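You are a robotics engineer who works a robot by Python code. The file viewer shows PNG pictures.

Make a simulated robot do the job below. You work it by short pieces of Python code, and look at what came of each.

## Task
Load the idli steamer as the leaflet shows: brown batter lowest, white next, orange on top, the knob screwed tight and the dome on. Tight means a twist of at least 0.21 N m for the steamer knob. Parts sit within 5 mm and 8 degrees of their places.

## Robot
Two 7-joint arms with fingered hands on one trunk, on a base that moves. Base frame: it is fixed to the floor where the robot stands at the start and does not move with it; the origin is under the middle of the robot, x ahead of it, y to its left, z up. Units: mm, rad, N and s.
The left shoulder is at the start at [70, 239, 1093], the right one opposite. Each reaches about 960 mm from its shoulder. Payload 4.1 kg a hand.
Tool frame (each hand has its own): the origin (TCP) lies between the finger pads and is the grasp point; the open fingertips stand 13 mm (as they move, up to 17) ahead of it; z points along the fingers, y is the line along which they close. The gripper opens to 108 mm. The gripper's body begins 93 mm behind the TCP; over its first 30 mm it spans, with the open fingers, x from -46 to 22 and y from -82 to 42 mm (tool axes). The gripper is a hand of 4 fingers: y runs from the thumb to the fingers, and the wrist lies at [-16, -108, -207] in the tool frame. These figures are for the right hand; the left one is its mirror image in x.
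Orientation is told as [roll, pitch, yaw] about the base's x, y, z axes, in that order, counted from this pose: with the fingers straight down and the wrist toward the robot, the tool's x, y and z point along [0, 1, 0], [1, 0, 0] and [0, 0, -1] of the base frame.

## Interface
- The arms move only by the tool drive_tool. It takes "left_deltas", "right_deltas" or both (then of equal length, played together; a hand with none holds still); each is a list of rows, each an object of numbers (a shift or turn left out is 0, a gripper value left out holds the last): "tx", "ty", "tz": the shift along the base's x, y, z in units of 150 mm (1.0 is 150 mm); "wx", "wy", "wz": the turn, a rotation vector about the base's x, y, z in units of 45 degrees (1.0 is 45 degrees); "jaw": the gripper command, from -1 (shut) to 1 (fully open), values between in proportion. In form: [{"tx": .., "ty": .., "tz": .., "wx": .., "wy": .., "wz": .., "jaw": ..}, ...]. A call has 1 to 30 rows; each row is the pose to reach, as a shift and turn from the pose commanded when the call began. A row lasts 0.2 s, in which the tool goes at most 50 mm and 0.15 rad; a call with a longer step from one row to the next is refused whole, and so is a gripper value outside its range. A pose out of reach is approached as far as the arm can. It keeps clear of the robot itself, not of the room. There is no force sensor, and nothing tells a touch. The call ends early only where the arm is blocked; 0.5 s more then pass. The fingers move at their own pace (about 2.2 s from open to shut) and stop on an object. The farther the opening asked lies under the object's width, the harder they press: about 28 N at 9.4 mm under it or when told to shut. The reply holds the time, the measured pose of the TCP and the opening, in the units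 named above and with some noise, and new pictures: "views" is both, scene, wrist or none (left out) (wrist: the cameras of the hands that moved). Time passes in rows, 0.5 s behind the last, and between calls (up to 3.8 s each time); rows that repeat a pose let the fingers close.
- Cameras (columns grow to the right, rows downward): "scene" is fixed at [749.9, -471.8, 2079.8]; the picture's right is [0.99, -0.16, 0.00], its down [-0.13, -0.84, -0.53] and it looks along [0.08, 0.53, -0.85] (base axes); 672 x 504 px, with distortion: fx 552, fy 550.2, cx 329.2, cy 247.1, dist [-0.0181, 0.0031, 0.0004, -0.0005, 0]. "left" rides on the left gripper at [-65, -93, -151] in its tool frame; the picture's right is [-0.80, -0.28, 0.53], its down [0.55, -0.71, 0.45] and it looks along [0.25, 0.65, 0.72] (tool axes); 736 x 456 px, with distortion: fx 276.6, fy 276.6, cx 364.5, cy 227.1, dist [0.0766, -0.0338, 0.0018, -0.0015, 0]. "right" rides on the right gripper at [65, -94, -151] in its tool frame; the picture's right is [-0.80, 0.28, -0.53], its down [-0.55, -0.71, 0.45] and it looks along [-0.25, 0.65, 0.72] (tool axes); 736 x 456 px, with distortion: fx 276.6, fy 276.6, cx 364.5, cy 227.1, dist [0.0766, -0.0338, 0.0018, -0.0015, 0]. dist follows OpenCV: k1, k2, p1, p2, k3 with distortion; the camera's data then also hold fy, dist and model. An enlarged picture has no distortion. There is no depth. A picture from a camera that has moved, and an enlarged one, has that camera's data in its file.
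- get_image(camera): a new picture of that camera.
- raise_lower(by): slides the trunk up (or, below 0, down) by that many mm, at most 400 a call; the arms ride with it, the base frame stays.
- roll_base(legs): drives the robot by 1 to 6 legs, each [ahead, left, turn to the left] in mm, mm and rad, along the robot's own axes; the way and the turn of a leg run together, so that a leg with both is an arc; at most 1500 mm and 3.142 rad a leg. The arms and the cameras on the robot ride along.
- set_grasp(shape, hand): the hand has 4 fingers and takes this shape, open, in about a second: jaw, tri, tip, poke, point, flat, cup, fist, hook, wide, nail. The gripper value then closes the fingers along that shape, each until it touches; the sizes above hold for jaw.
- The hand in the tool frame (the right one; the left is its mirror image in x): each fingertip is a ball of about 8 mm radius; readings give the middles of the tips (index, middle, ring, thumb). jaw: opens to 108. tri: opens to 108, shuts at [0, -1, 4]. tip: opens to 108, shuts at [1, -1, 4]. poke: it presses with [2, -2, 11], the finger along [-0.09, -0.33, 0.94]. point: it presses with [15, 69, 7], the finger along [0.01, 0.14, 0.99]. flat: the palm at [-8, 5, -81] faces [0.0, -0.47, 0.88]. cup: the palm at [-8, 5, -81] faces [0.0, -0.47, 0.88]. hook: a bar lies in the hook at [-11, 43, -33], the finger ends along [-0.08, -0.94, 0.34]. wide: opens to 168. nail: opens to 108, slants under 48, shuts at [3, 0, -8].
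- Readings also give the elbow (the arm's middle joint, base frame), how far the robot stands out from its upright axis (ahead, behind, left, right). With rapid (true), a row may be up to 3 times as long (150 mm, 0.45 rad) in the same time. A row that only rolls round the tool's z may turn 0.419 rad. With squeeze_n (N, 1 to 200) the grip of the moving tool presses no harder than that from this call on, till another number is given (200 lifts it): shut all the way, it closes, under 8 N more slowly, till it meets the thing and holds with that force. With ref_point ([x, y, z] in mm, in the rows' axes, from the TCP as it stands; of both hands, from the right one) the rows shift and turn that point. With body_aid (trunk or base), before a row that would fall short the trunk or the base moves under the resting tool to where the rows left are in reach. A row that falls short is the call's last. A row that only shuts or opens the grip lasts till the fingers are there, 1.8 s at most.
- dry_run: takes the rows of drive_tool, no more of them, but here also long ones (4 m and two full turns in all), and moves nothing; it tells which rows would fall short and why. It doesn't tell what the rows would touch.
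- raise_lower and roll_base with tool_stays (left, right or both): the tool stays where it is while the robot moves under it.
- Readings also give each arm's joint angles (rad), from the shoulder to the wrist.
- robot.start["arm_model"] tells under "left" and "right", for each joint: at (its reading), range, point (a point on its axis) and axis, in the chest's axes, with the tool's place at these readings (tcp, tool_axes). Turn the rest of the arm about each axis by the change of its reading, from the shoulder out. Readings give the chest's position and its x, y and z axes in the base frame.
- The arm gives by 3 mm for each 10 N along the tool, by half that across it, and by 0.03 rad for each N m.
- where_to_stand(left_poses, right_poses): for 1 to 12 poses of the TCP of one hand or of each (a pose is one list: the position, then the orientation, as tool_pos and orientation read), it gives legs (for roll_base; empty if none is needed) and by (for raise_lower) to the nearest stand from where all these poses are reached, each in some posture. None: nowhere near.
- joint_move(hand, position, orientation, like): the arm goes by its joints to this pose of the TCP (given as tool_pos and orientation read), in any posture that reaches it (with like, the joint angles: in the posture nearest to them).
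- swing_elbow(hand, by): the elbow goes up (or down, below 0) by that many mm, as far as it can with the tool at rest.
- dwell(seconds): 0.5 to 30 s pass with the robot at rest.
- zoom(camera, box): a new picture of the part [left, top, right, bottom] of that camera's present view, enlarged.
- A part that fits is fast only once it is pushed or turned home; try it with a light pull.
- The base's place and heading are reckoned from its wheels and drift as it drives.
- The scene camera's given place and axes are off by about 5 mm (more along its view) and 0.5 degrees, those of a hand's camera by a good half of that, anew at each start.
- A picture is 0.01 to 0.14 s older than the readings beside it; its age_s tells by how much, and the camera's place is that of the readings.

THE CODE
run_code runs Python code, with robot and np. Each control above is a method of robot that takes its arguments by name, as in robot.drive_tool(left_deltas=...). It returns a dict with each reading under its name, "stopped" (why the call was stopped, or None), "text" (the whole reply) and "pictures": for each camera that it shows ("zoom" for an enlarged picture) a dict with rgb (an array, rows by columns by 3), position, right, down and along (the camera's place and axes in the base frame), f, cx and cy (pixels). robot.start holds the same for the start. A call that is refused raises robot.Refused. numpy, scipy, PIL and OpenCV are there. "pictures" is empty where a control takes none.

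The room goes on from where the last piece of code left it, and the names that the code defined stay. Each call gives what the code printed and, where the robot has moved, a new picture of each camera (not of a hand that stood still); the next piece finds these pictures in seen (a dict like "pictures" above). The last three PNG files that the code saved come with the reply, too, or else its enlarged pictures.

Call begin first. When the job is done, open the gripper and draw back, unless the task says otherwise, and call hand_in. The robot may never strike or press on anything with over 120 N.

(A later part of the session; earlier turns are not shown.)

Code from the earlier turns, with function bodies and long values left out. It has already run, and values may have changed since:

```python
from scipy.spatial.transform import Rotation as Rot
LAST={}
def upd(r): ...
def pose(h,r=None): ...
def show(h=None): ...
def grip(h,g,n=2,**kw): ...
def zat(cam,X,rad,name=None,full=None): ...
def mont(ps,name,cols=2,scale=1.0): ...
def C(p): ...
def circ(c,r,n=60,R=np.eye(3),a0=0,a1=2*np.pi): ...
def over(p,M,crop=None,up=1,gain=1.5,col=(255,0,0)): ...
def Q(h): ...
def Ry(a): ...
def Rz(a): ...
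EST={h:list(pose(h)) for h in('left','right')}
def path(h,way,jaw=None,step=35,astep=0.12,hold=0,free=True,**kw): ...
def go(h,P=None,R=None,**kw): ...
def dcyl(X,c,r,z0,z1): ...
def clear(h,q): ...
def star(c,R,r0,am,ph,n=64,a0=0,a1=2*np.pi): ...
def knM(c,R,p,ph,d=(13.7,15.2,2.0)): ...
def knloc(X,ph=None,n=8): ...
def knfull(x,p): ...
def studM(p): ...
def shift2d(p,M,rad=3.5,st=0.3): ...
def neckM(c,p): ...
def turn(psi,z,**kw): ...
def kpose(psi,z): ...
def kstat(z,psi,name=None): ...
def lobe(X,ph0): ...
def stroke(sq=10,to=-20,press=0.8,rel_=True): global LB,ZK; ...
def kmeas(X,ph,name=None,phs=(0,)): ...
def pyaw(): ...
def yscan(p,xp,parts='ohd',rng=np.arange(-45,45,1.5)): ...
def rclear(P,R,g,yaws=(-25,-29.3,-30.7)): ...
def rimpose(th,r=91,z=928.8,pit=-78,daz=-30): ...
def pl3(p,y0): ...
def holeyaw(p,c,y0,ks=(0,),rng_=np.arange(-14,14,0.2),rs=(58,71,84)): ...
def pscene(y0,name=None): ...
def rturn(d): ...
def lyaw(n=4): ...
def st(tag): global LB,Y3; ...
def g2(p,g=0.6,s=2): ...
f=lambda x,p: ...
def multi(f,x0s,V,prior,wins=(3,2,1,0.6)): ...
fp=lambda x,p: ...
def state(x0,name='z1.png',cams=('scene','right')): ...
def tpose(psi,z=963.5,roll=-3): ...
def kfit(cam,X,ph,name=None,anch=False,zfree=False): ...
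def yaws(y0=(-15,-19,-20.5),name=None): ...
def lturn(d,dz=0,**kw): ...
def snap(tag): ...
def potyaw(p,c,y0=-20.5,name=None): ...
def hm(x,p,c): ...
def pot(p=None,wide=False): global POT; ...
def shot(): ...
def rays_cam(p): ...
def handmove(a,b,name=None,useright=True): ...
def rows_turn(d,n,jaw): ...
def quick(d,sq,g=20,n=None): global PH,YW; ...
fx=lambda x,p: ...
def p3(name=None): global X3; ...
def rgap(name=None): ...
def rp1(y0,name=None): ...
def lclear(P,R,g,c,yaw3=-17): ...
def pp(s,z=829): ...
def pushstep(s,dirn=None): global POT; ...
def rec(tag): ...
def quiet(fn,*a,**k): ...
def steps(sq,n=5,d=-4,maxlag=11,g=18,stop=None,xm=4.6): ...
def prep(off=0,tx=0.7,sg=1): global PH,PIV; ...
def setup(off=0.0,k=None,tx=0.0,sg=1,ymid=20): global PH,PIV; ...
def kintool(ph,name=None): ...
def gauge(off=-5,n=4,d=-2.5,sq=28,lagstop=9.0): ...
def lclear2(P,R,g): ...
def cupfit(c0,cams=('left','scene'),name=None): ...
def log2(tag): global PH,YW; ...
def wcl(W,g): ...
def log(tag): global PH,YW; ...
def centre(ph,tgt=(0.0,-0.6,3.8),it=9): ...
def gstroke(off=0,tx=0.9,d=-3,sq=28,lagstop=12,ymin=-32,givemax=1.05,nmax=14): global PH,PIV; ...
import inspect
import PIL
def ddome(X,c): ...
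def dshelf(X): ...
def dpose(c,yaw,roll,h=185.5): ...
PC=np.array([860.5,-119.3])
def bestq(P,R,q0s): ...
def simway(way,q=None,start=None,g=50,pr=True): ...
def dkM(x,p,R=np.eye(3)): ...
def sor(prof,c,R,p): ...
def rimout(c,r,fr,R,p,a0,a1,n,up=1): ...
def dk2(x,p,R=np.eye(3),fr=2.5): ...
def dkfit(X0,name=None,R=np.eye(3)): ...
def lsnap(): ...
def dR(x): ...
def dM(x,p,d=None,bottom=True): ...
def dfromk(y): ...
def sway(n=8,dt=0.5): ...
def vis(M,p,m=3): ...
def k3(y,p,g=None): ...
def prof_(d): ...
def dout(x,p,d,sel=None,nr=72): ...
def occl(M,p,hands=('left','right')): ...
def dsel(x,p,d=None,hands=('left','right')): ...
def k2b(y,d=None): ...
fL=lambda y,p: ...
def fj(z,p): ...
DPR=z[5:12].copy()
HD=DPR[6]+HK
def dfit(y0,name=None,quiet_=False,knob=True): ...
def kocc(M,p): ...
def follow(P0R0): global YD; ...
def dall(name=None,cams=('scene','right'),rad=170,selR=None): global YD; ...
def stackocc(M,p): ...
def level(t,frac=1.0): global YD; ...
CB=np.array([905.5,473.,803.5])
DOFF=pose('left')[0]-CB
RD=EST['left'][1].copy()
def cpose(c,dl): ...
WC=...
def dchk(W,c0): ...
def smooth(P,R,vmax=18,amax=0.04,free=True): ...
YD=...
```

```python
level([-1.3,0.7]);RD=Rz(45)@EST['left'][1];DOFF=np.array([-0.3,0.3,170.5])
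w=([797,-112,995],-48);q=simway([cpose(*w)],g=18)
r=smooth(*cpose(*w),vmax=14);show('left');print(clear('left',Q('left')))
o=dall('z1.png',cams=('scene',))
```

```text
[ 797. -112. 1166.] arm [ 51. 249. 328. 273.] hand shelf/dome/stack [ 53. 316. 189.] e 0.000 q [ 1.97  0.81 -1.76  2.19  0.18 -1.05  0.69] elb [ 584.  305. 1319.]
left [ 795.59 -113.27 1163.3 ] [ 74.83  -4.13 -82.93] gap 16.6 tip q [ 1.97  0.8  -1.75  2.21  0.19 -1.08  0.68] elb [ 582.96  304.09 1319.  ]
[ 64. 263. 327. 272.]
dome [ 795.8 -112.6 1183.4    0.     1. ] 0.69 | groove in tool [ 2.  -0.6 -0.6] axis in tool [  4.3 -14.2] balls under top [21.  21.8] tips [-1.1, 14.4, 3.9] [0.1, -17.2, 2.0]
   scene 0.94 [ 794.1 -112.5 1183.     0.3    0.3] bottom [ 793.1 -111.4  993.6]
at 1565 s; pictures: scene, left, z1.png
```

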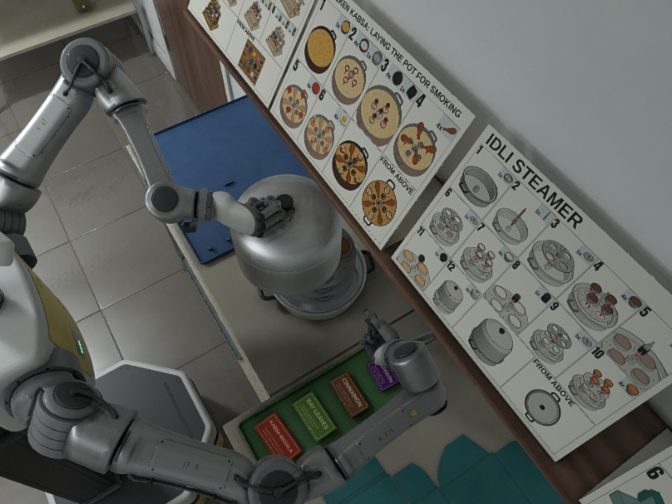

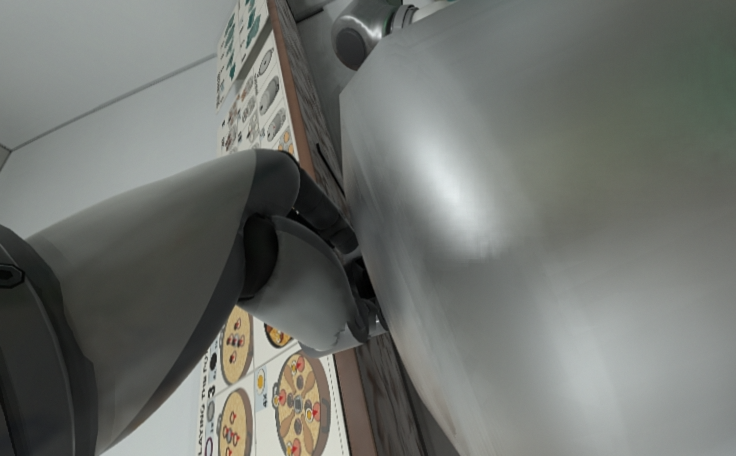

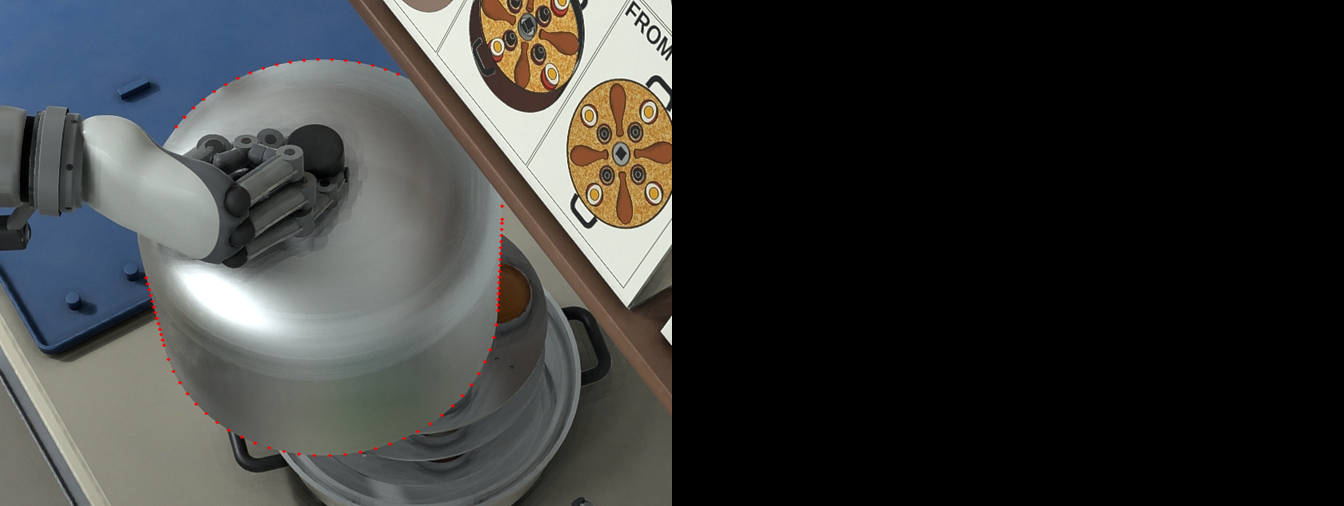

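```python
def shift(d,vmax=8,free=True):
    P,R=EST['left'];return smooth(P+np.array(d,float),R,vmax=vmax,free=free)
cb=np.array([793.5,-111.7,993.6])
d1=np.array([810,-119.3,965])-cb;d2=np.array([859,-119.3,962])-cb-d1
P,R=EST['left'];q=simway([(P+d1,R),(P+d1+d2,R)],g=18)
shift(d1);show('left');shift(d2);show('left');print(clear('left',Q('left')))
o=dall('z1.png')
```

```text
[ 812. -120. 1135.] arm [ 63. 245. 297. 242.] hand shelf/dome/stack [ 67. 501. 156.] e 0.000 q [ 1.9   0.76 -1.77  2.14  0.12 -1.06  0.7 ] elb [ 600.  293. 1293.]
[ 861. -120. 1132.] arm [ 30. 196. 294. 229.] hand shelf/dome/stack [ 38. 479. 150.] e 0.000 q [ 1.86  0.75 -1.77  1.99  0.09 -0.93  0.68] elb [ 606.  292. 1280.]
left [ 812.33 -118.09 1135.2 ] [ 74.77  -4.18 -83.05] gap 15.2 tip q [ 1.91  0.76 -1.77  2.15  0.12 -1.07  0.7 ] elb [ 596.94  294.79 1292.7 ]
left [ 860.27 -119.32 1132.6 ] [ 74.77  -4.07 -83.16] gap 17.7 tip q [ 1.88  0.75 -1.77  2.    0.09 -0.94  0.69] elb [ 602.03  292.96 1282.7 ]
[ 30. 198. 296. 231.]
dome [ 860.4 -119.6 1151.5    1.     0.7] 0.77 | groove in tool [ 0.8 -0.  -0.3] axis in tool [  5.1 -14.6] balls under top [20.1 20.8] tips [-1.7, 14.3, 3.7] [0.1, -17.2, 2.0]
   scene 0.92 [ 858.8 -118.9 1151.5    0.9   -0. ] bottom [ 858.9 -115.9  962. ]
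   right 0.97 [ 860.  -119.1 1151.4    0.9    0.3] bottom [ 859.1 -116.2  962. ]
at 1569 s; pictures: scene, left, z1.png
```

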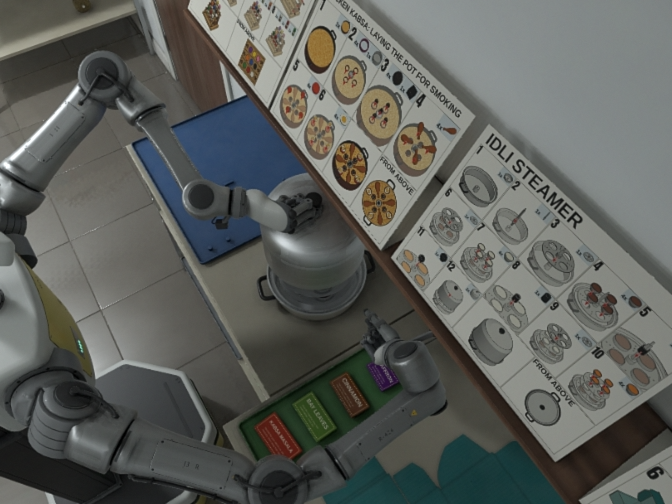

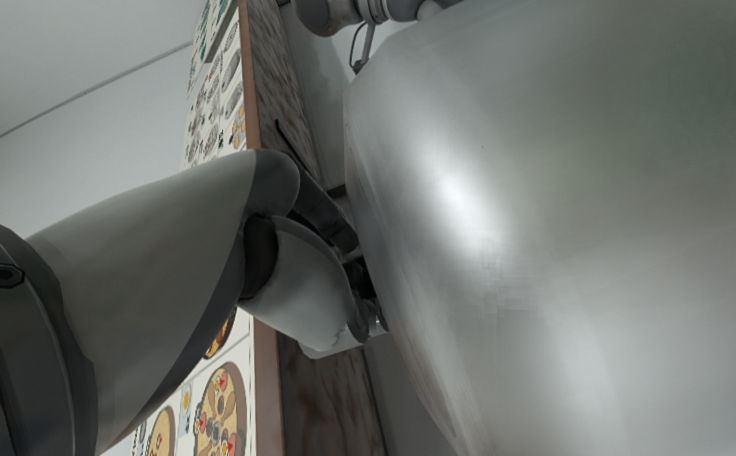

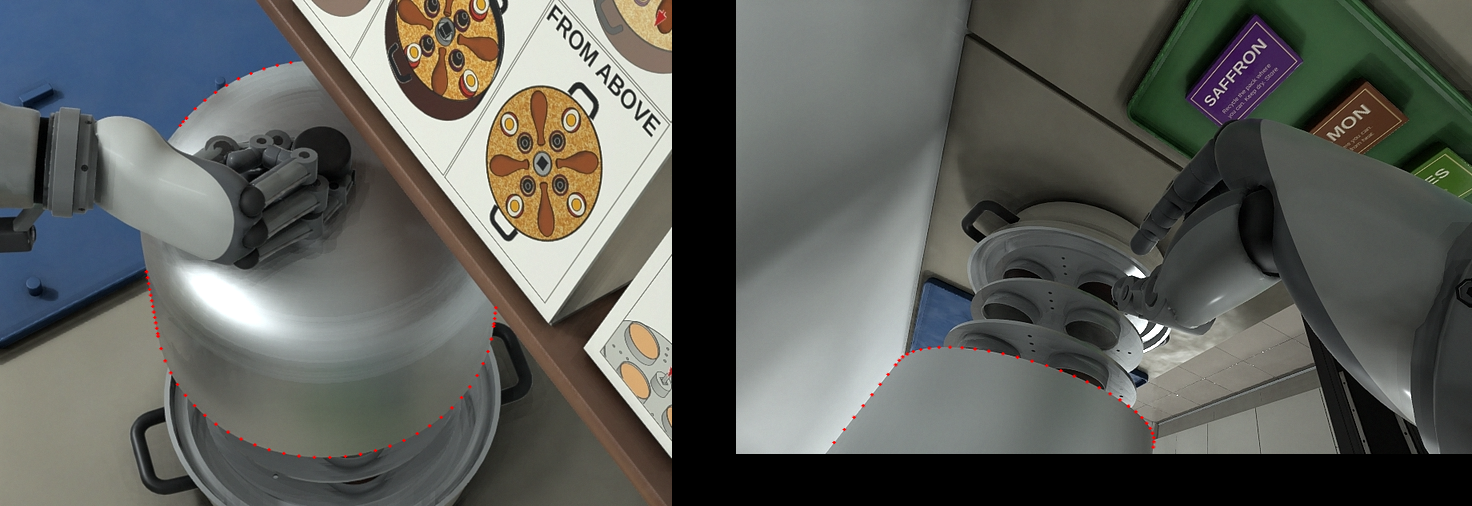

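```python
level([0.9,0.15]);shift([0.5,0,-50]);o=dall()
cb=np.mean([k2b(y)[:3] for y in o.values()],0);print(cb)
if np.linalg.norm(cb[:2]-PC)<7:
    shift(np.r_[PC-cb[:2],862-cb[2]]);show('left');o=dall('z1.png')
```

```text
dome [ 859.1 -116.5 1103.1   -1.5   -1.5] 0.75 | groove in tool [ 2.2 -1.4 -3.7] axis in tool [  3.4 -16.8] balls under top [22.1 21.8] tips [-0.6, 13.7, 4.2] [1.2, -18.1, 2.5]
   scene 0.91 [ 860.3 -116.4 1101.5   -1.4   -0.1] bottom [ 860.7 -121.   912.1]
   right 0.94 [ 860.7 -115.8 1100.4   -1.4   -0.2] bottom [ 861.4 -120.3  911. ]
[ 861.04 -120.6   911.57]
left [ 860.35 -116.31 1033.4 ] [ 74.48  -5.04 -83.1 ] gap 15.1 tip q [ 1.67  0.68 -1.81  1.96 -0.14 -1.01  0.75] elb [ 623.69  294.08 1207.9 ]
dome [ 860.2 -116.1 1052.2   -1.7    0.7] 0.84 | groove in tool [ 0.6  0.4 -0.6] axis in tool [  3.5 -14.5] balls under top [19.6 21.2] tips [-0.6, 13.7, 4.2] [-0.7, -16.9, 2.9]
   scene 0.91 [ 858.7 -114.4 1052.3   -2.1    0.5] bottom [ 857.  -121.4  863. ]
   right 0.96 [ 858.3 -114.2 1051.8   -2.     0.2] bottom [ 857.6 -120.7  862.5]
at 1575 s; pictures: scene, left, z1.png
```

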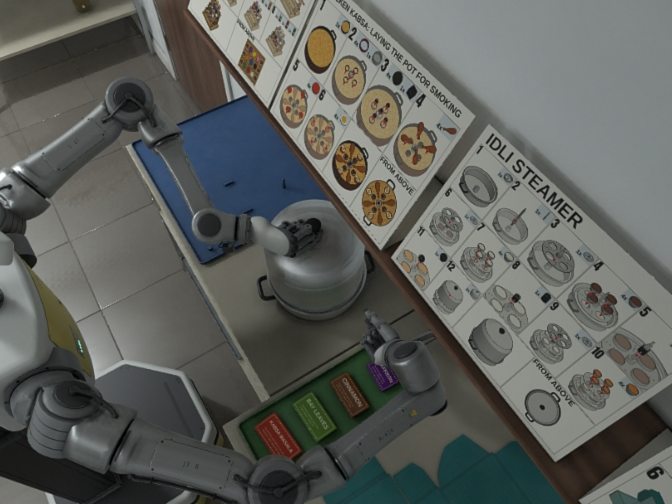

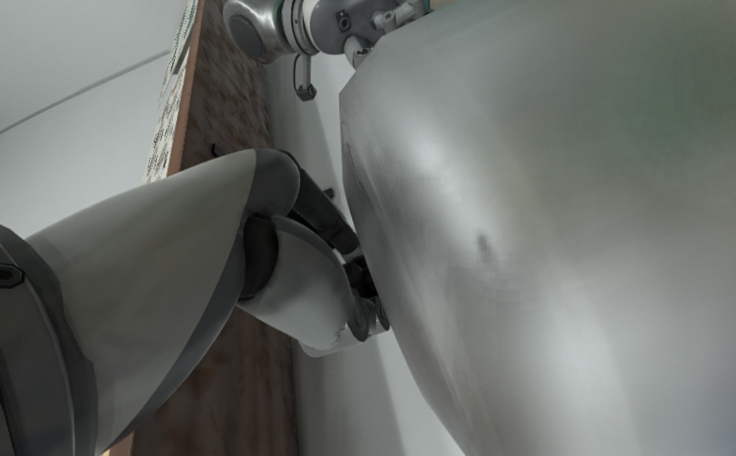

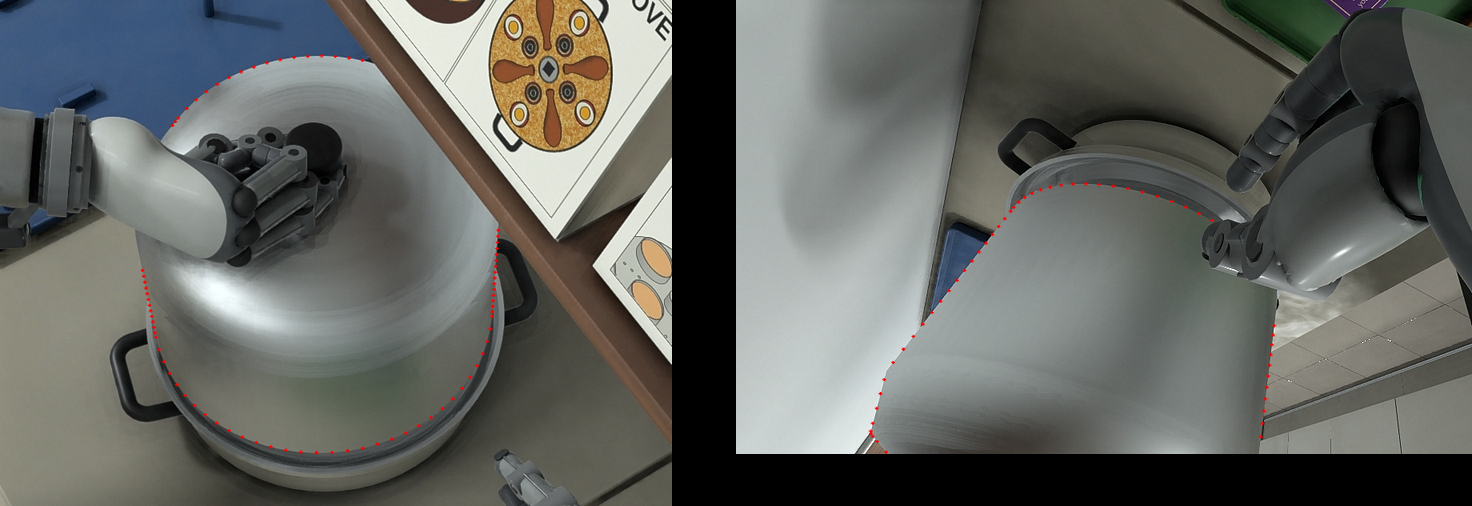

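```python
XP=np.array([860.3,-119.4,846.])
def potM(x,p): return np.vstack([circ(x[:3],128.6,120),circ(x[:3],124.43,120)])
def behind_dome(M,p,xb):
    o=p['position'];bad=np.zeros(len(M),bool);R=dR(xb)
    for t in np.linspace(0.3,0.998,260):
        X=(o+(M[:,:3]-o)*t-xb[:3])@R;r=np.hypot(X[:,0],X[:,1]);bad|=(r<122)&(X[:,2]>-1.5)&(X[:,2]<150)
    return bad
def both(name=None,fitleft=True):
    global YD,XP
    if fitleft: YD,kt=dfit(YD)
    xb=k2b(YD);V=[C(zat('scene',np.r_[PC,915],165)),C(zat('right',np.r_[PC,900],150))]
    sd={id(p):dsel(xb,p) for p in V};sp={}
    for p in V:
        M=potM(XP,p);sp[id(p)]=np.nonzero(vis(M,p)&~occl(M,p)&~behind_dome(M,p,xb))[0]
    fp_=lambda x,p:potM(x,p)[sp[id(p)]];s1,xp=multi(fp_,[XP+d for d in([0,0,0],[1,0,0],[-1,0,0],[0,1,0],[0,-1,0])],V,[2,2,2],wins=(1.5,0.8,0.5))
    def fd(x,p):
        M=dout(x,p,DPR,sd[id(p)]);return M
    for p in V:
        M=fd(xb,p);sd[id(p)]=sd[id(p)][M[:,2]>848.5] if xb[2]<850 else sd[id(p)]
    s2,xd=multi(fd,[xb+d for d in([0,0,0,0,0],[2,0,0,0,-0.6],[-2,0,0,0,0.6],[0,2,0,0.6,0],[0,-2,0,-0.6,0])],V,[3,3,2,1,1],wins=(2.5,1.2,0.6))
    print('pot %.2f'%s1,xp.round(1),'| dome %.2f'%s2,xd.round(1),'| dome-pot',(xd[:3]-xp).round(1),'tilt',xd[3:].round(1));XP=xp
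    YD=np.r_[xd[:3]+dR(xd)[:,2]*HD,xd[3:]]
    if name: mont([over(p,np.vstack([fp_(xp,p),fd(xd,p)]),None,1,1.6) for p in V],name)
    return xd,xp
level([-1.5,0.3]);upd(robot.dwell(seconds=1))
xd,xp=both('z1.png')
```

```text
dome [ 860.2 -116.7 1051.8    0.1    0.4] 0.82 | groove in tool [-1.  -0.8  0.1] axis in tool [  3.9 -14.8] balls under top [18.3 18.7] tips [-1.0, 14.4, 5.1] [0.1, -16.5, 2.8]
pot 0.90 [ 860.7 -119.   843.1] | dome 0.93 [ 857.5 -116.9  862.4   -0.4    0.1] | dome-pot [-3.2  2.  19.2] tilt [-0.4  0.1]
at 1577 s; pictures: scene, z1.png
```

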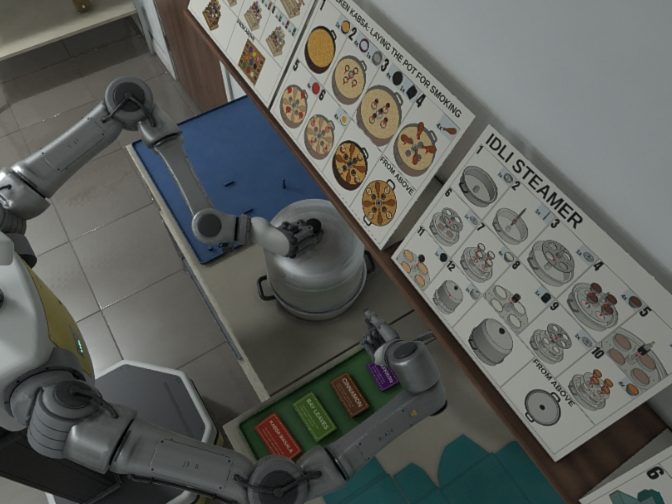

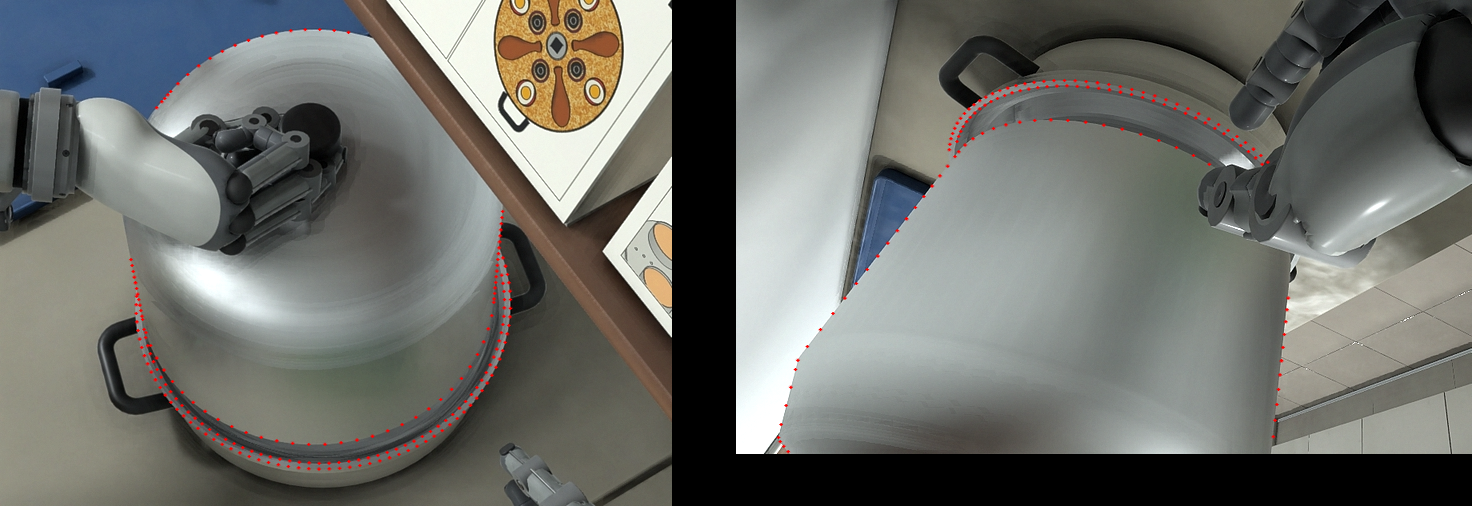

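```python
shift([3.0,-2,-13.5],vmax=4,free=False);upd(robot.dwell(seconds=0.5));show('left')
xd,xp=both('z1.png')
```

```text
left [ 863.3  -119.08 1019.1 ] [ 74.77  -3.72 -83.22] gap 15.0 tip q [ 1.67  0.65 -1.83  1.94 -0.14 -1.01  0.75] elb [ 626.67  282.93 1199.2 ]
dome [ 861.4 -117.6 1039.6   -1.4   -0.8] 0.85 | groove in tool [ 2.1 -1.1 -2.1] axis in tool [  2.2 -15.9] balls under top [22.6 21.4] tips [-1.6, 14.1, 3.7] [0.7, -17.1, 3.2]
pot 0.90 [ 860.5 -119.   843.2] | dome 0.94 [ 861.2 -122.3  848.2   -1.4   -0. ] | dome-pot [ 0.8 -3.3  5. ] tilt [-1.4 -0. ]
at 1579 s; pictures: scene, left, z1.png
```

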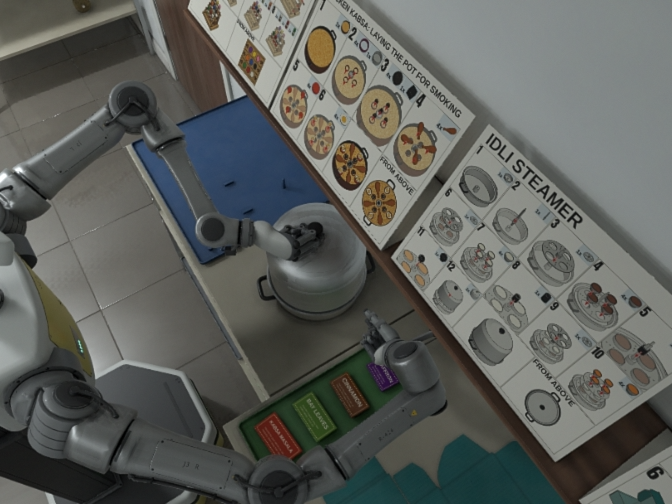

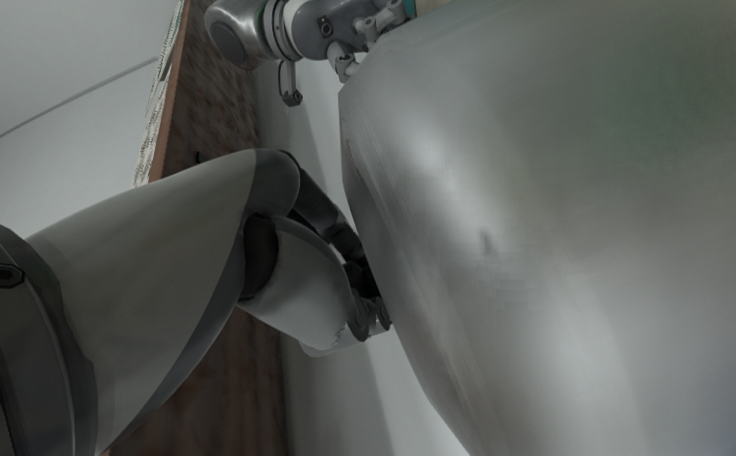

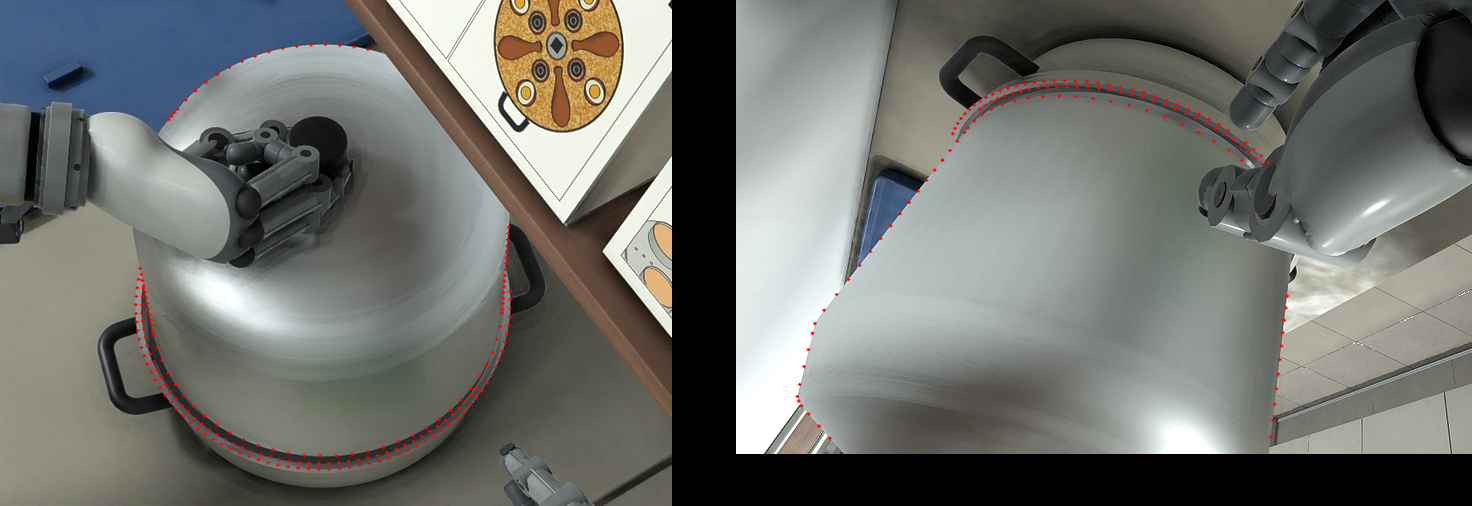

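```python
shift([-0.5,2.5,-4],vmax=2,free=False);upd(robot.dwell(seconds=0.5));show('left')
xd,xp=both('z1.png')
```

```text
left [ 862.79 -117.46 1016.1 ] [ 74.71  -3.61 -83.22] gap 15.3 tip q [ 1.66  0.66 -1.83  1.94 -0.15 -1.01  0.75] elb [ 629.53  287.37 1195.5 ]
dome [ 862.9 -116.  1034.2    0.5    1.3] 0.76 | groove in tool [ 0.1 -1.6 -0.2] axis in tool [  4.2 -14. ] balls under top [19.5 20.7] tips [-1.6, 14.1, 3.7] [-0.7, -17.8, 2.7]
pot 0.88 [ 860.9 -118.7  843. ] | dome 0.91 [ 858.4 -114.7  844.4    0.3    0.9] | dome-pot [-2.6  4.   1.4] tilt [0.3 0.9]
at 1581 s; pictures: scene, left, z1.png
```

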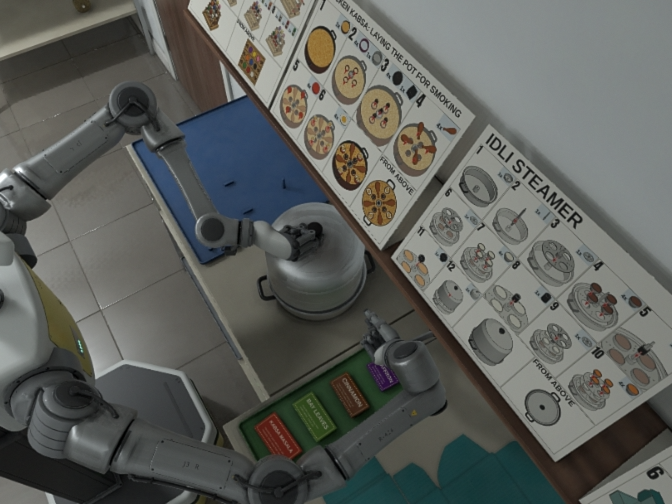

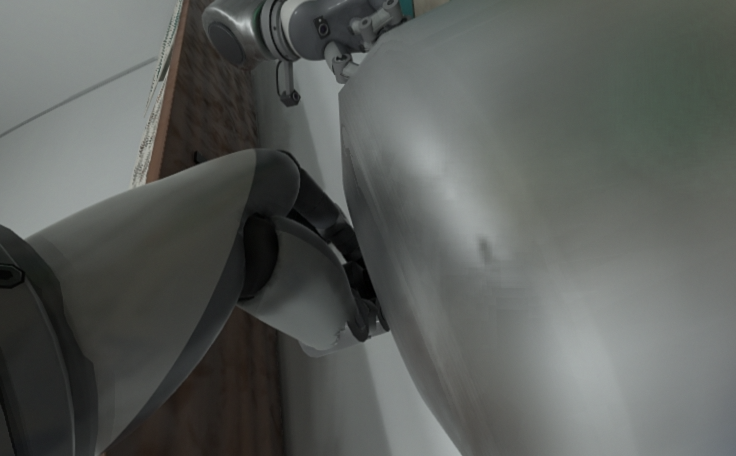

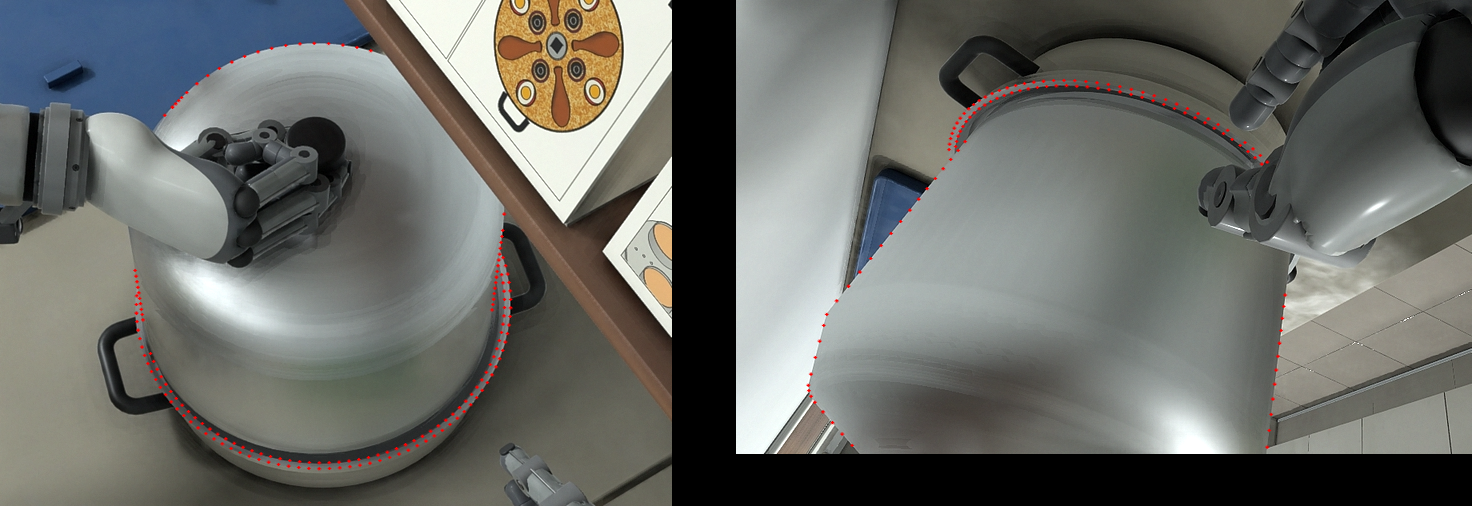

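```python
src=inspect.getsource(both).replace("sd[id(p)][M[:,2]>848.5] if xb[2]<850 else sd[id(p)]","sd[id(p)][M[:,2]>XP[2]-1.5]");exec(src)
P,R=EST['left'];h0=pose('left')
go('left',P+[0.3,-3.2,-0.5],Ry(-0.5)@R,step=2,free=False);follow(h0);upd(robot.dwell(seconds=0.5));show('left')
xd,xp=both('z1.png')
```

```text
left [ 863.63 -120.86 1016.5 ] [ 75.34  -3.55 -83.1 ] gap 13.4 tip q [ 1.66  0.65 -1.83  1.93 -0.16 -1.02  0.74] elb [ 629.05  284.96 1194.8 ]
dome [ 862.5 -119.  1034.    -0.2    0. ] 0.73 | groove in tool [-0.6 -1.9 -0.7] axis in tool [  3.3 -14.6] balls under top [18.5 19.1] tips [-0.8, 14.5, 4.5] [0.1, -17.3, 3.1]
pot 0.89 [ 860.5 -118.8  843. ] | dome 0.94 [ 861.6 -119.4  844.3   -0.2   -0.3] | dome-pot [ 1.1 -0.6  1.3] tilt [-0.2 -0.3]
at 1582 s; pictures: scene, z1.png
```

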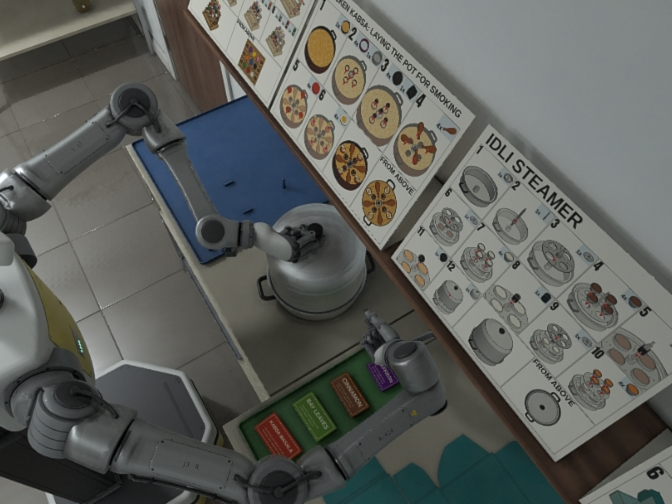

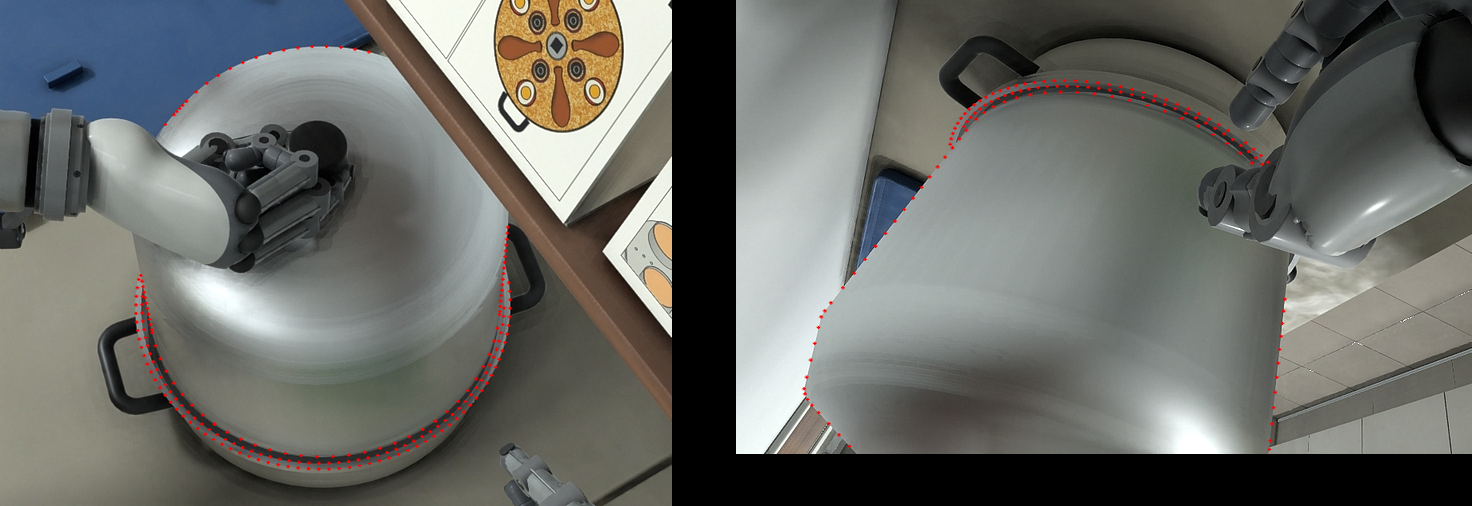

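```python
shift([-0.4,0.2,-5],vmax=2,free=False);upd(robot.dwell(seconds=0.5));show('left');print(EST['left'][0])
xd,xp=both('z1.png')
```

```text
left [ 863.29 -121.15 1010.6 ] [ 75.34  -3.55 -83.1 ] gap 12.3 tip q [ 1.65  0.64 -1.83  1.93 -0.17 -1.02  0.75] elb [ 629.3   287.35 1189.9 ]
[ 863.3  -119.39 1010.04]
dome [ 861.8 -118.2 1028.9   -0.3    0. ] 0.69 | groove in tool [ 0.2 -2.9 -1.3] axis in tool [  3.2 -14.6] balls under top [19.4 19.7] tips [-0.8, 14.5, 4.5] [0.4, -17.5, 3.0]
pot 0.90 [ 860.6 -118.9  843. ] | dome 0.97 [ 862.3 -119.9  838.9   -0.4   -0.4] | dome-pot [ 1.8 -1.  -4.1] tilt [-0.4 -0.4]
at 1584 s; pictures: scene, left, z1.png
```

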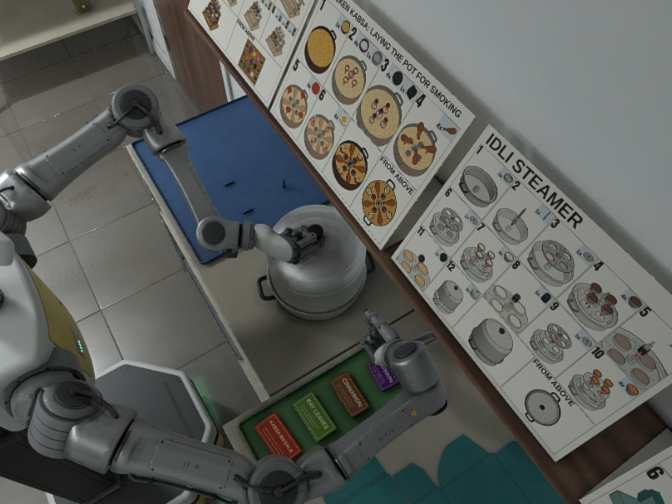

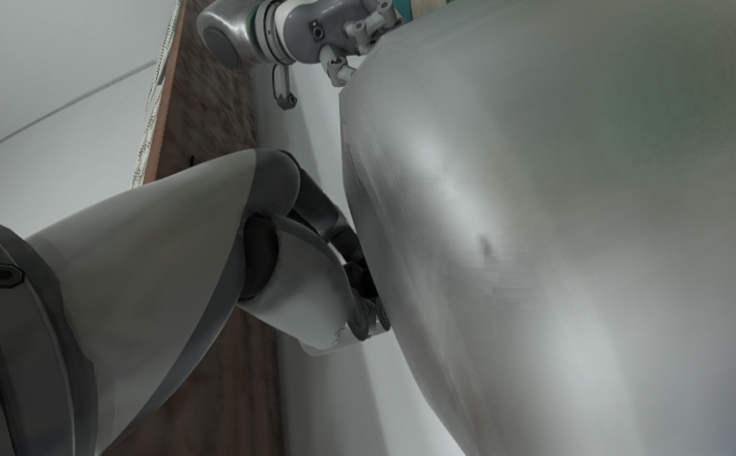

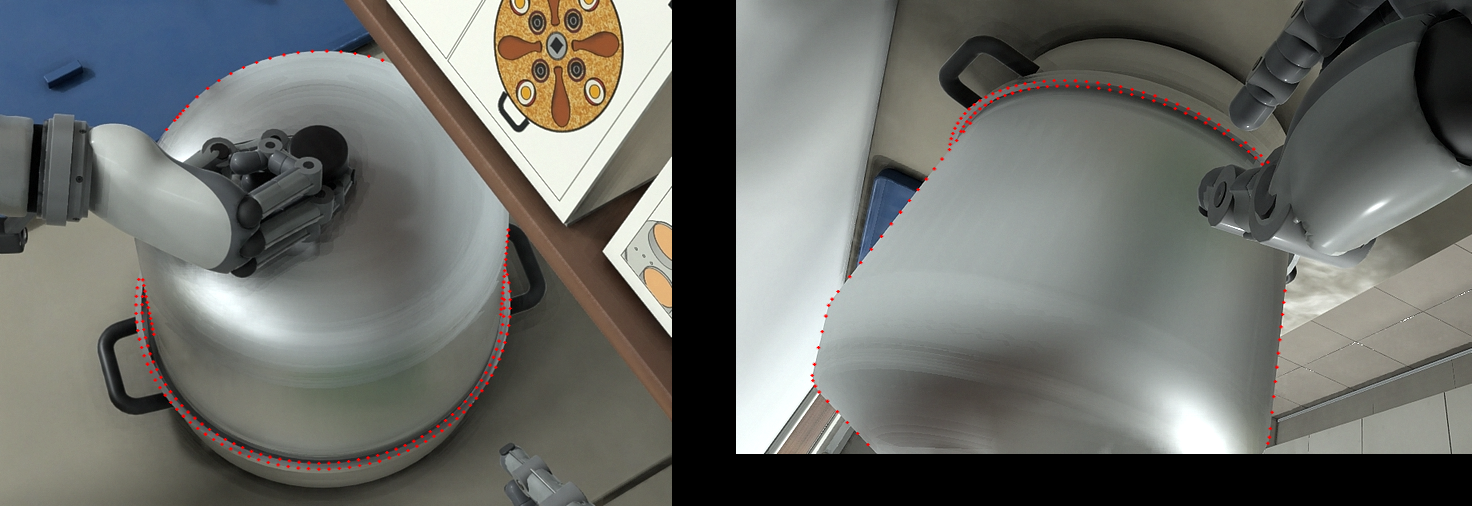

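```python
zprev=xd[2]
for i in range(4):
    dxy=-(xd[:2]-xp[:2])*0.5
    shift([*dxy,-3],vmax=2,free=False);show('left');print('cmd',EST['left'][0].round(1))
    xd,xp=both('z1.png')
    if zprev-xd[2]<1.5: print('rests');break
    zprev=xd[2]
```

```text
left [ 862.72 -119.93 1007.  ] [ 75.34  -3.55 -83.1 ] gap 12.3 tip q [ 1.64  0.64 -1.83  1.93 -0.18 -1.03  0.75] elb [ 629.76  282.27 1190.7 ]
cmd [ 862.4 -118.9 1007. ]
dome [ 861.2 -117.7 1026.    -0.5    0.4] 0.66 | groove in tool [ 0.8 -2.2 -1.7] axis in tool [  3.1 -14.1] balls under top [20.1 20.3] tips [-0.8, 14.5, 4.5] [0.4, -17.5, 3.0]
pot 0.88 [ 860.9 -118.9  843. ] | dome 0.94 [ 859.8 -119.8  836.1   -0.6    0. ] | dome-pot [-1.1 -0.9 -6.9] tilt [-0.6  0. ]
left [ 863.14 -118.69 1005.1 ] [ 75.46  -3.55 -83.1 ] gap 12.3 tip q [ 1.63  0.64 -1.83  1.93 -0.18 -1.03  0.75] elb [ 627.81  285.38 1185.8 ]
cmd [ 862.9 -118.4 1004. ]
dome [ 861.5 -117.5 1023.2    0.1    0.4] 0.71 | groove in tool [-0.2 -1.4 -1.6] axis in tool [  3.7 -14.1] balls under top [19.  19.6] tips [-0.8, 14.5, 4.5] [0.4, -17.5, 3.0]
pot 0.89 [ 861.  -118.7  842.7] | dome 0.92 [ 860.1 -116.7  833.9    0.2    0.1] | dome-pot [-0.9  2.  -8.8] tilt [0.2 0.1]
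left [ 863.55 -120.28 1004.8 ] [ 75.57  -3.55 -83.05] gap 12.9 tip q [ 1.63  0.63 -1.83  1.92 -0.18 -1.03  0.74] elb [ 631.23  285.23 1182.7 ]
cmd [ 863.4 -119.4 1001. ]
dome [ 855.2 -114.4 1024.8   -1.    -3.4] 0.66 | groove in tool [ 0.7 -6.3 -7. ] axis in tool [  2.2 -17.6] balls under top [22.5 21.3] tips [-1.2, 12.1, 4.2] [1.2, -19.2, 4.0]
pot 0.86 [ 860.9 -118.4  841.7] | dome 0.88 [ 861.2 -119.   834.    -1.5   -0.5] | dome-pot [ 0.3 -0.6 -7.7] tilt [-1.5 -0.5]
rests
at 1587 s; pictures: scene, left, z1.png
```

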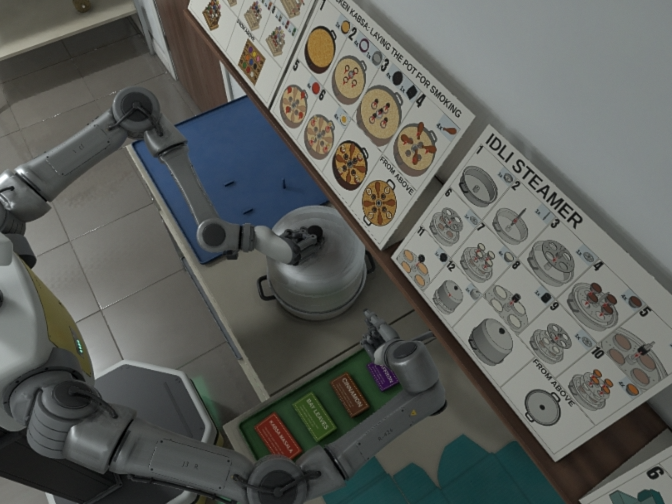

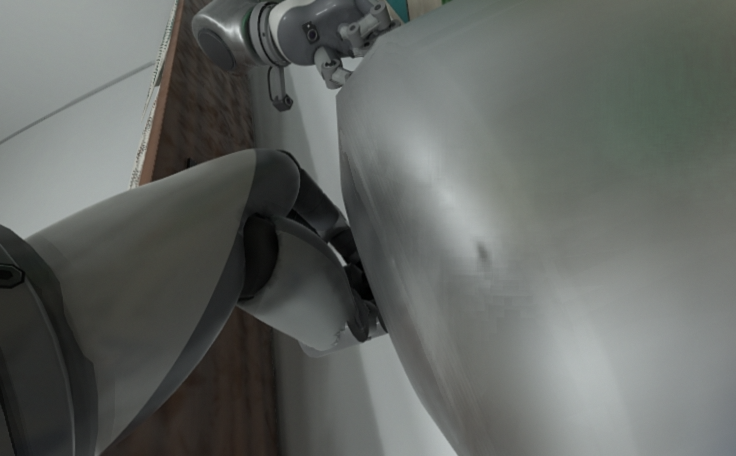

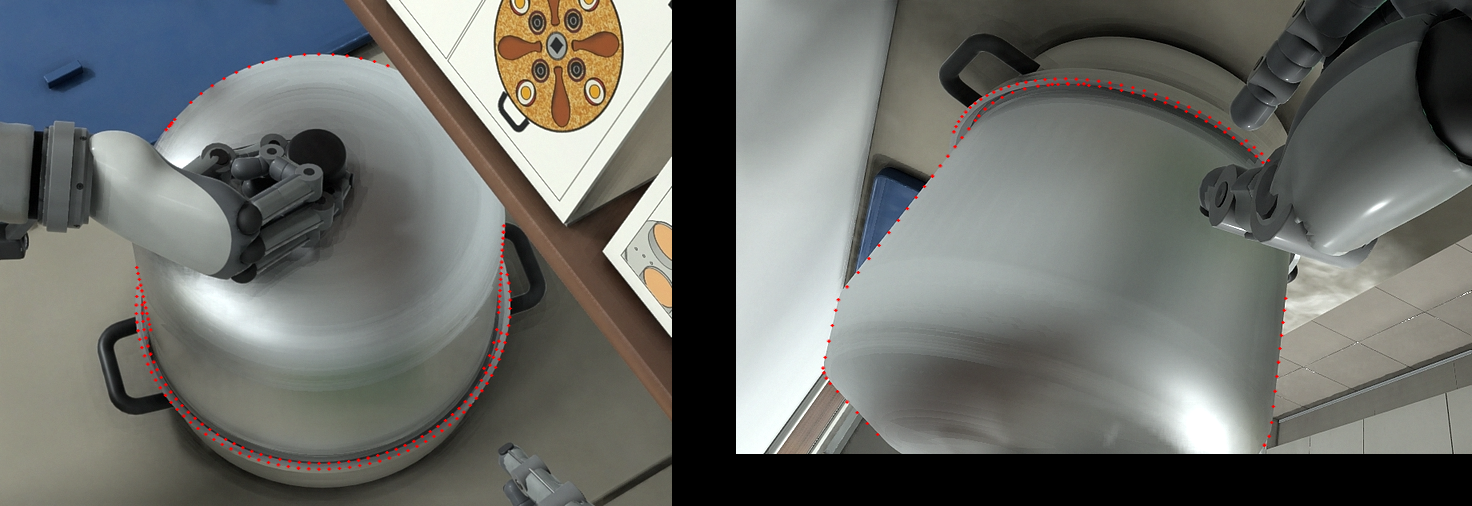

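```python
shift([-0.5,0.3,3],vmax=2,free=False);show('left')
grip('left',30,n=2);show('left');print(LAST['left_fingertips'])
grip('left',58,n=1);show('left');print(LAST['left_fingertips'])
YD=np.array([860.8,-118.6,1023,0,0.]);XP=np.array([860.7,-118.9,843.])
xd,xp=both('z1.png');YD,kt=dfit(YD,'z2.png')
```

```text
left [ 863.39 -119.88 1005.  ] [ 75.34  -3.5  -83.16] gap 12.8 tip q [ 1.63  0.64 -1.83  1.92 -0.18 -1.03  0.74] elb [ 629.48  283.15 1184.8 ]
left [ 861.79 -119.31 1005.2 ] [ 75.34  -3.5  -83.16] gap 30.3 tip q [ 1.63  0.64 -1.83  1.92 -0.18 -1.03  0.74] elb [ 629.31  283.01 1183.9 ]
[[0.4, 22.7, 4.4], [10.0, -4.1, -51.1], [27.3, -7.4, -59.1], [1.7, -25.5, 2.8]]
left [ 861.76 -119.63 1004.9 ] [ 75.34  -3.5  -83.16] gap 61.0 tip q [ 1.63  0.64 -1.83  1.92 -0.18 -1.03  0.74] elb [ 629.05  288.55 1184.1 ]
[[0.0, 37.3, 4.1], [10.0, -4.1, -51.1], [27.3, -7.4, -59.1], [4.0, -39.4, 3.0]]
dome [ 862.4 -117.1 1023.3    0.3    0.8] 0.72 | groove in tool [ 0.7 -2.5  0.6] axis in tool [  3.9 -13.8] balls under top [16.8 17.9] tips [0.0, 37.3, 4.1] [4.0, -39.4, 3.0]
pot 0.89 [ 861.  -118.6  842.5] | dome 0.93 [ 860.2 -116.7  833.8    0.2    0.2] | dome-pot [-0.8  1.9 -8.7] tilt [0.2 0.2]
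dome [ 862.4 -117.3 1023.4    0.3    0.7] 0.72 | groove in tool [ 0.8 -2.3  0.5] axis in tool [  3.9 -14. ] balls under top [17.  18.1] tips [0.0, 37.3, 4.1] [4.0, -39.4, 3.0]
at 1592 s; pictures: scene, left, z1.png, z2.png
```

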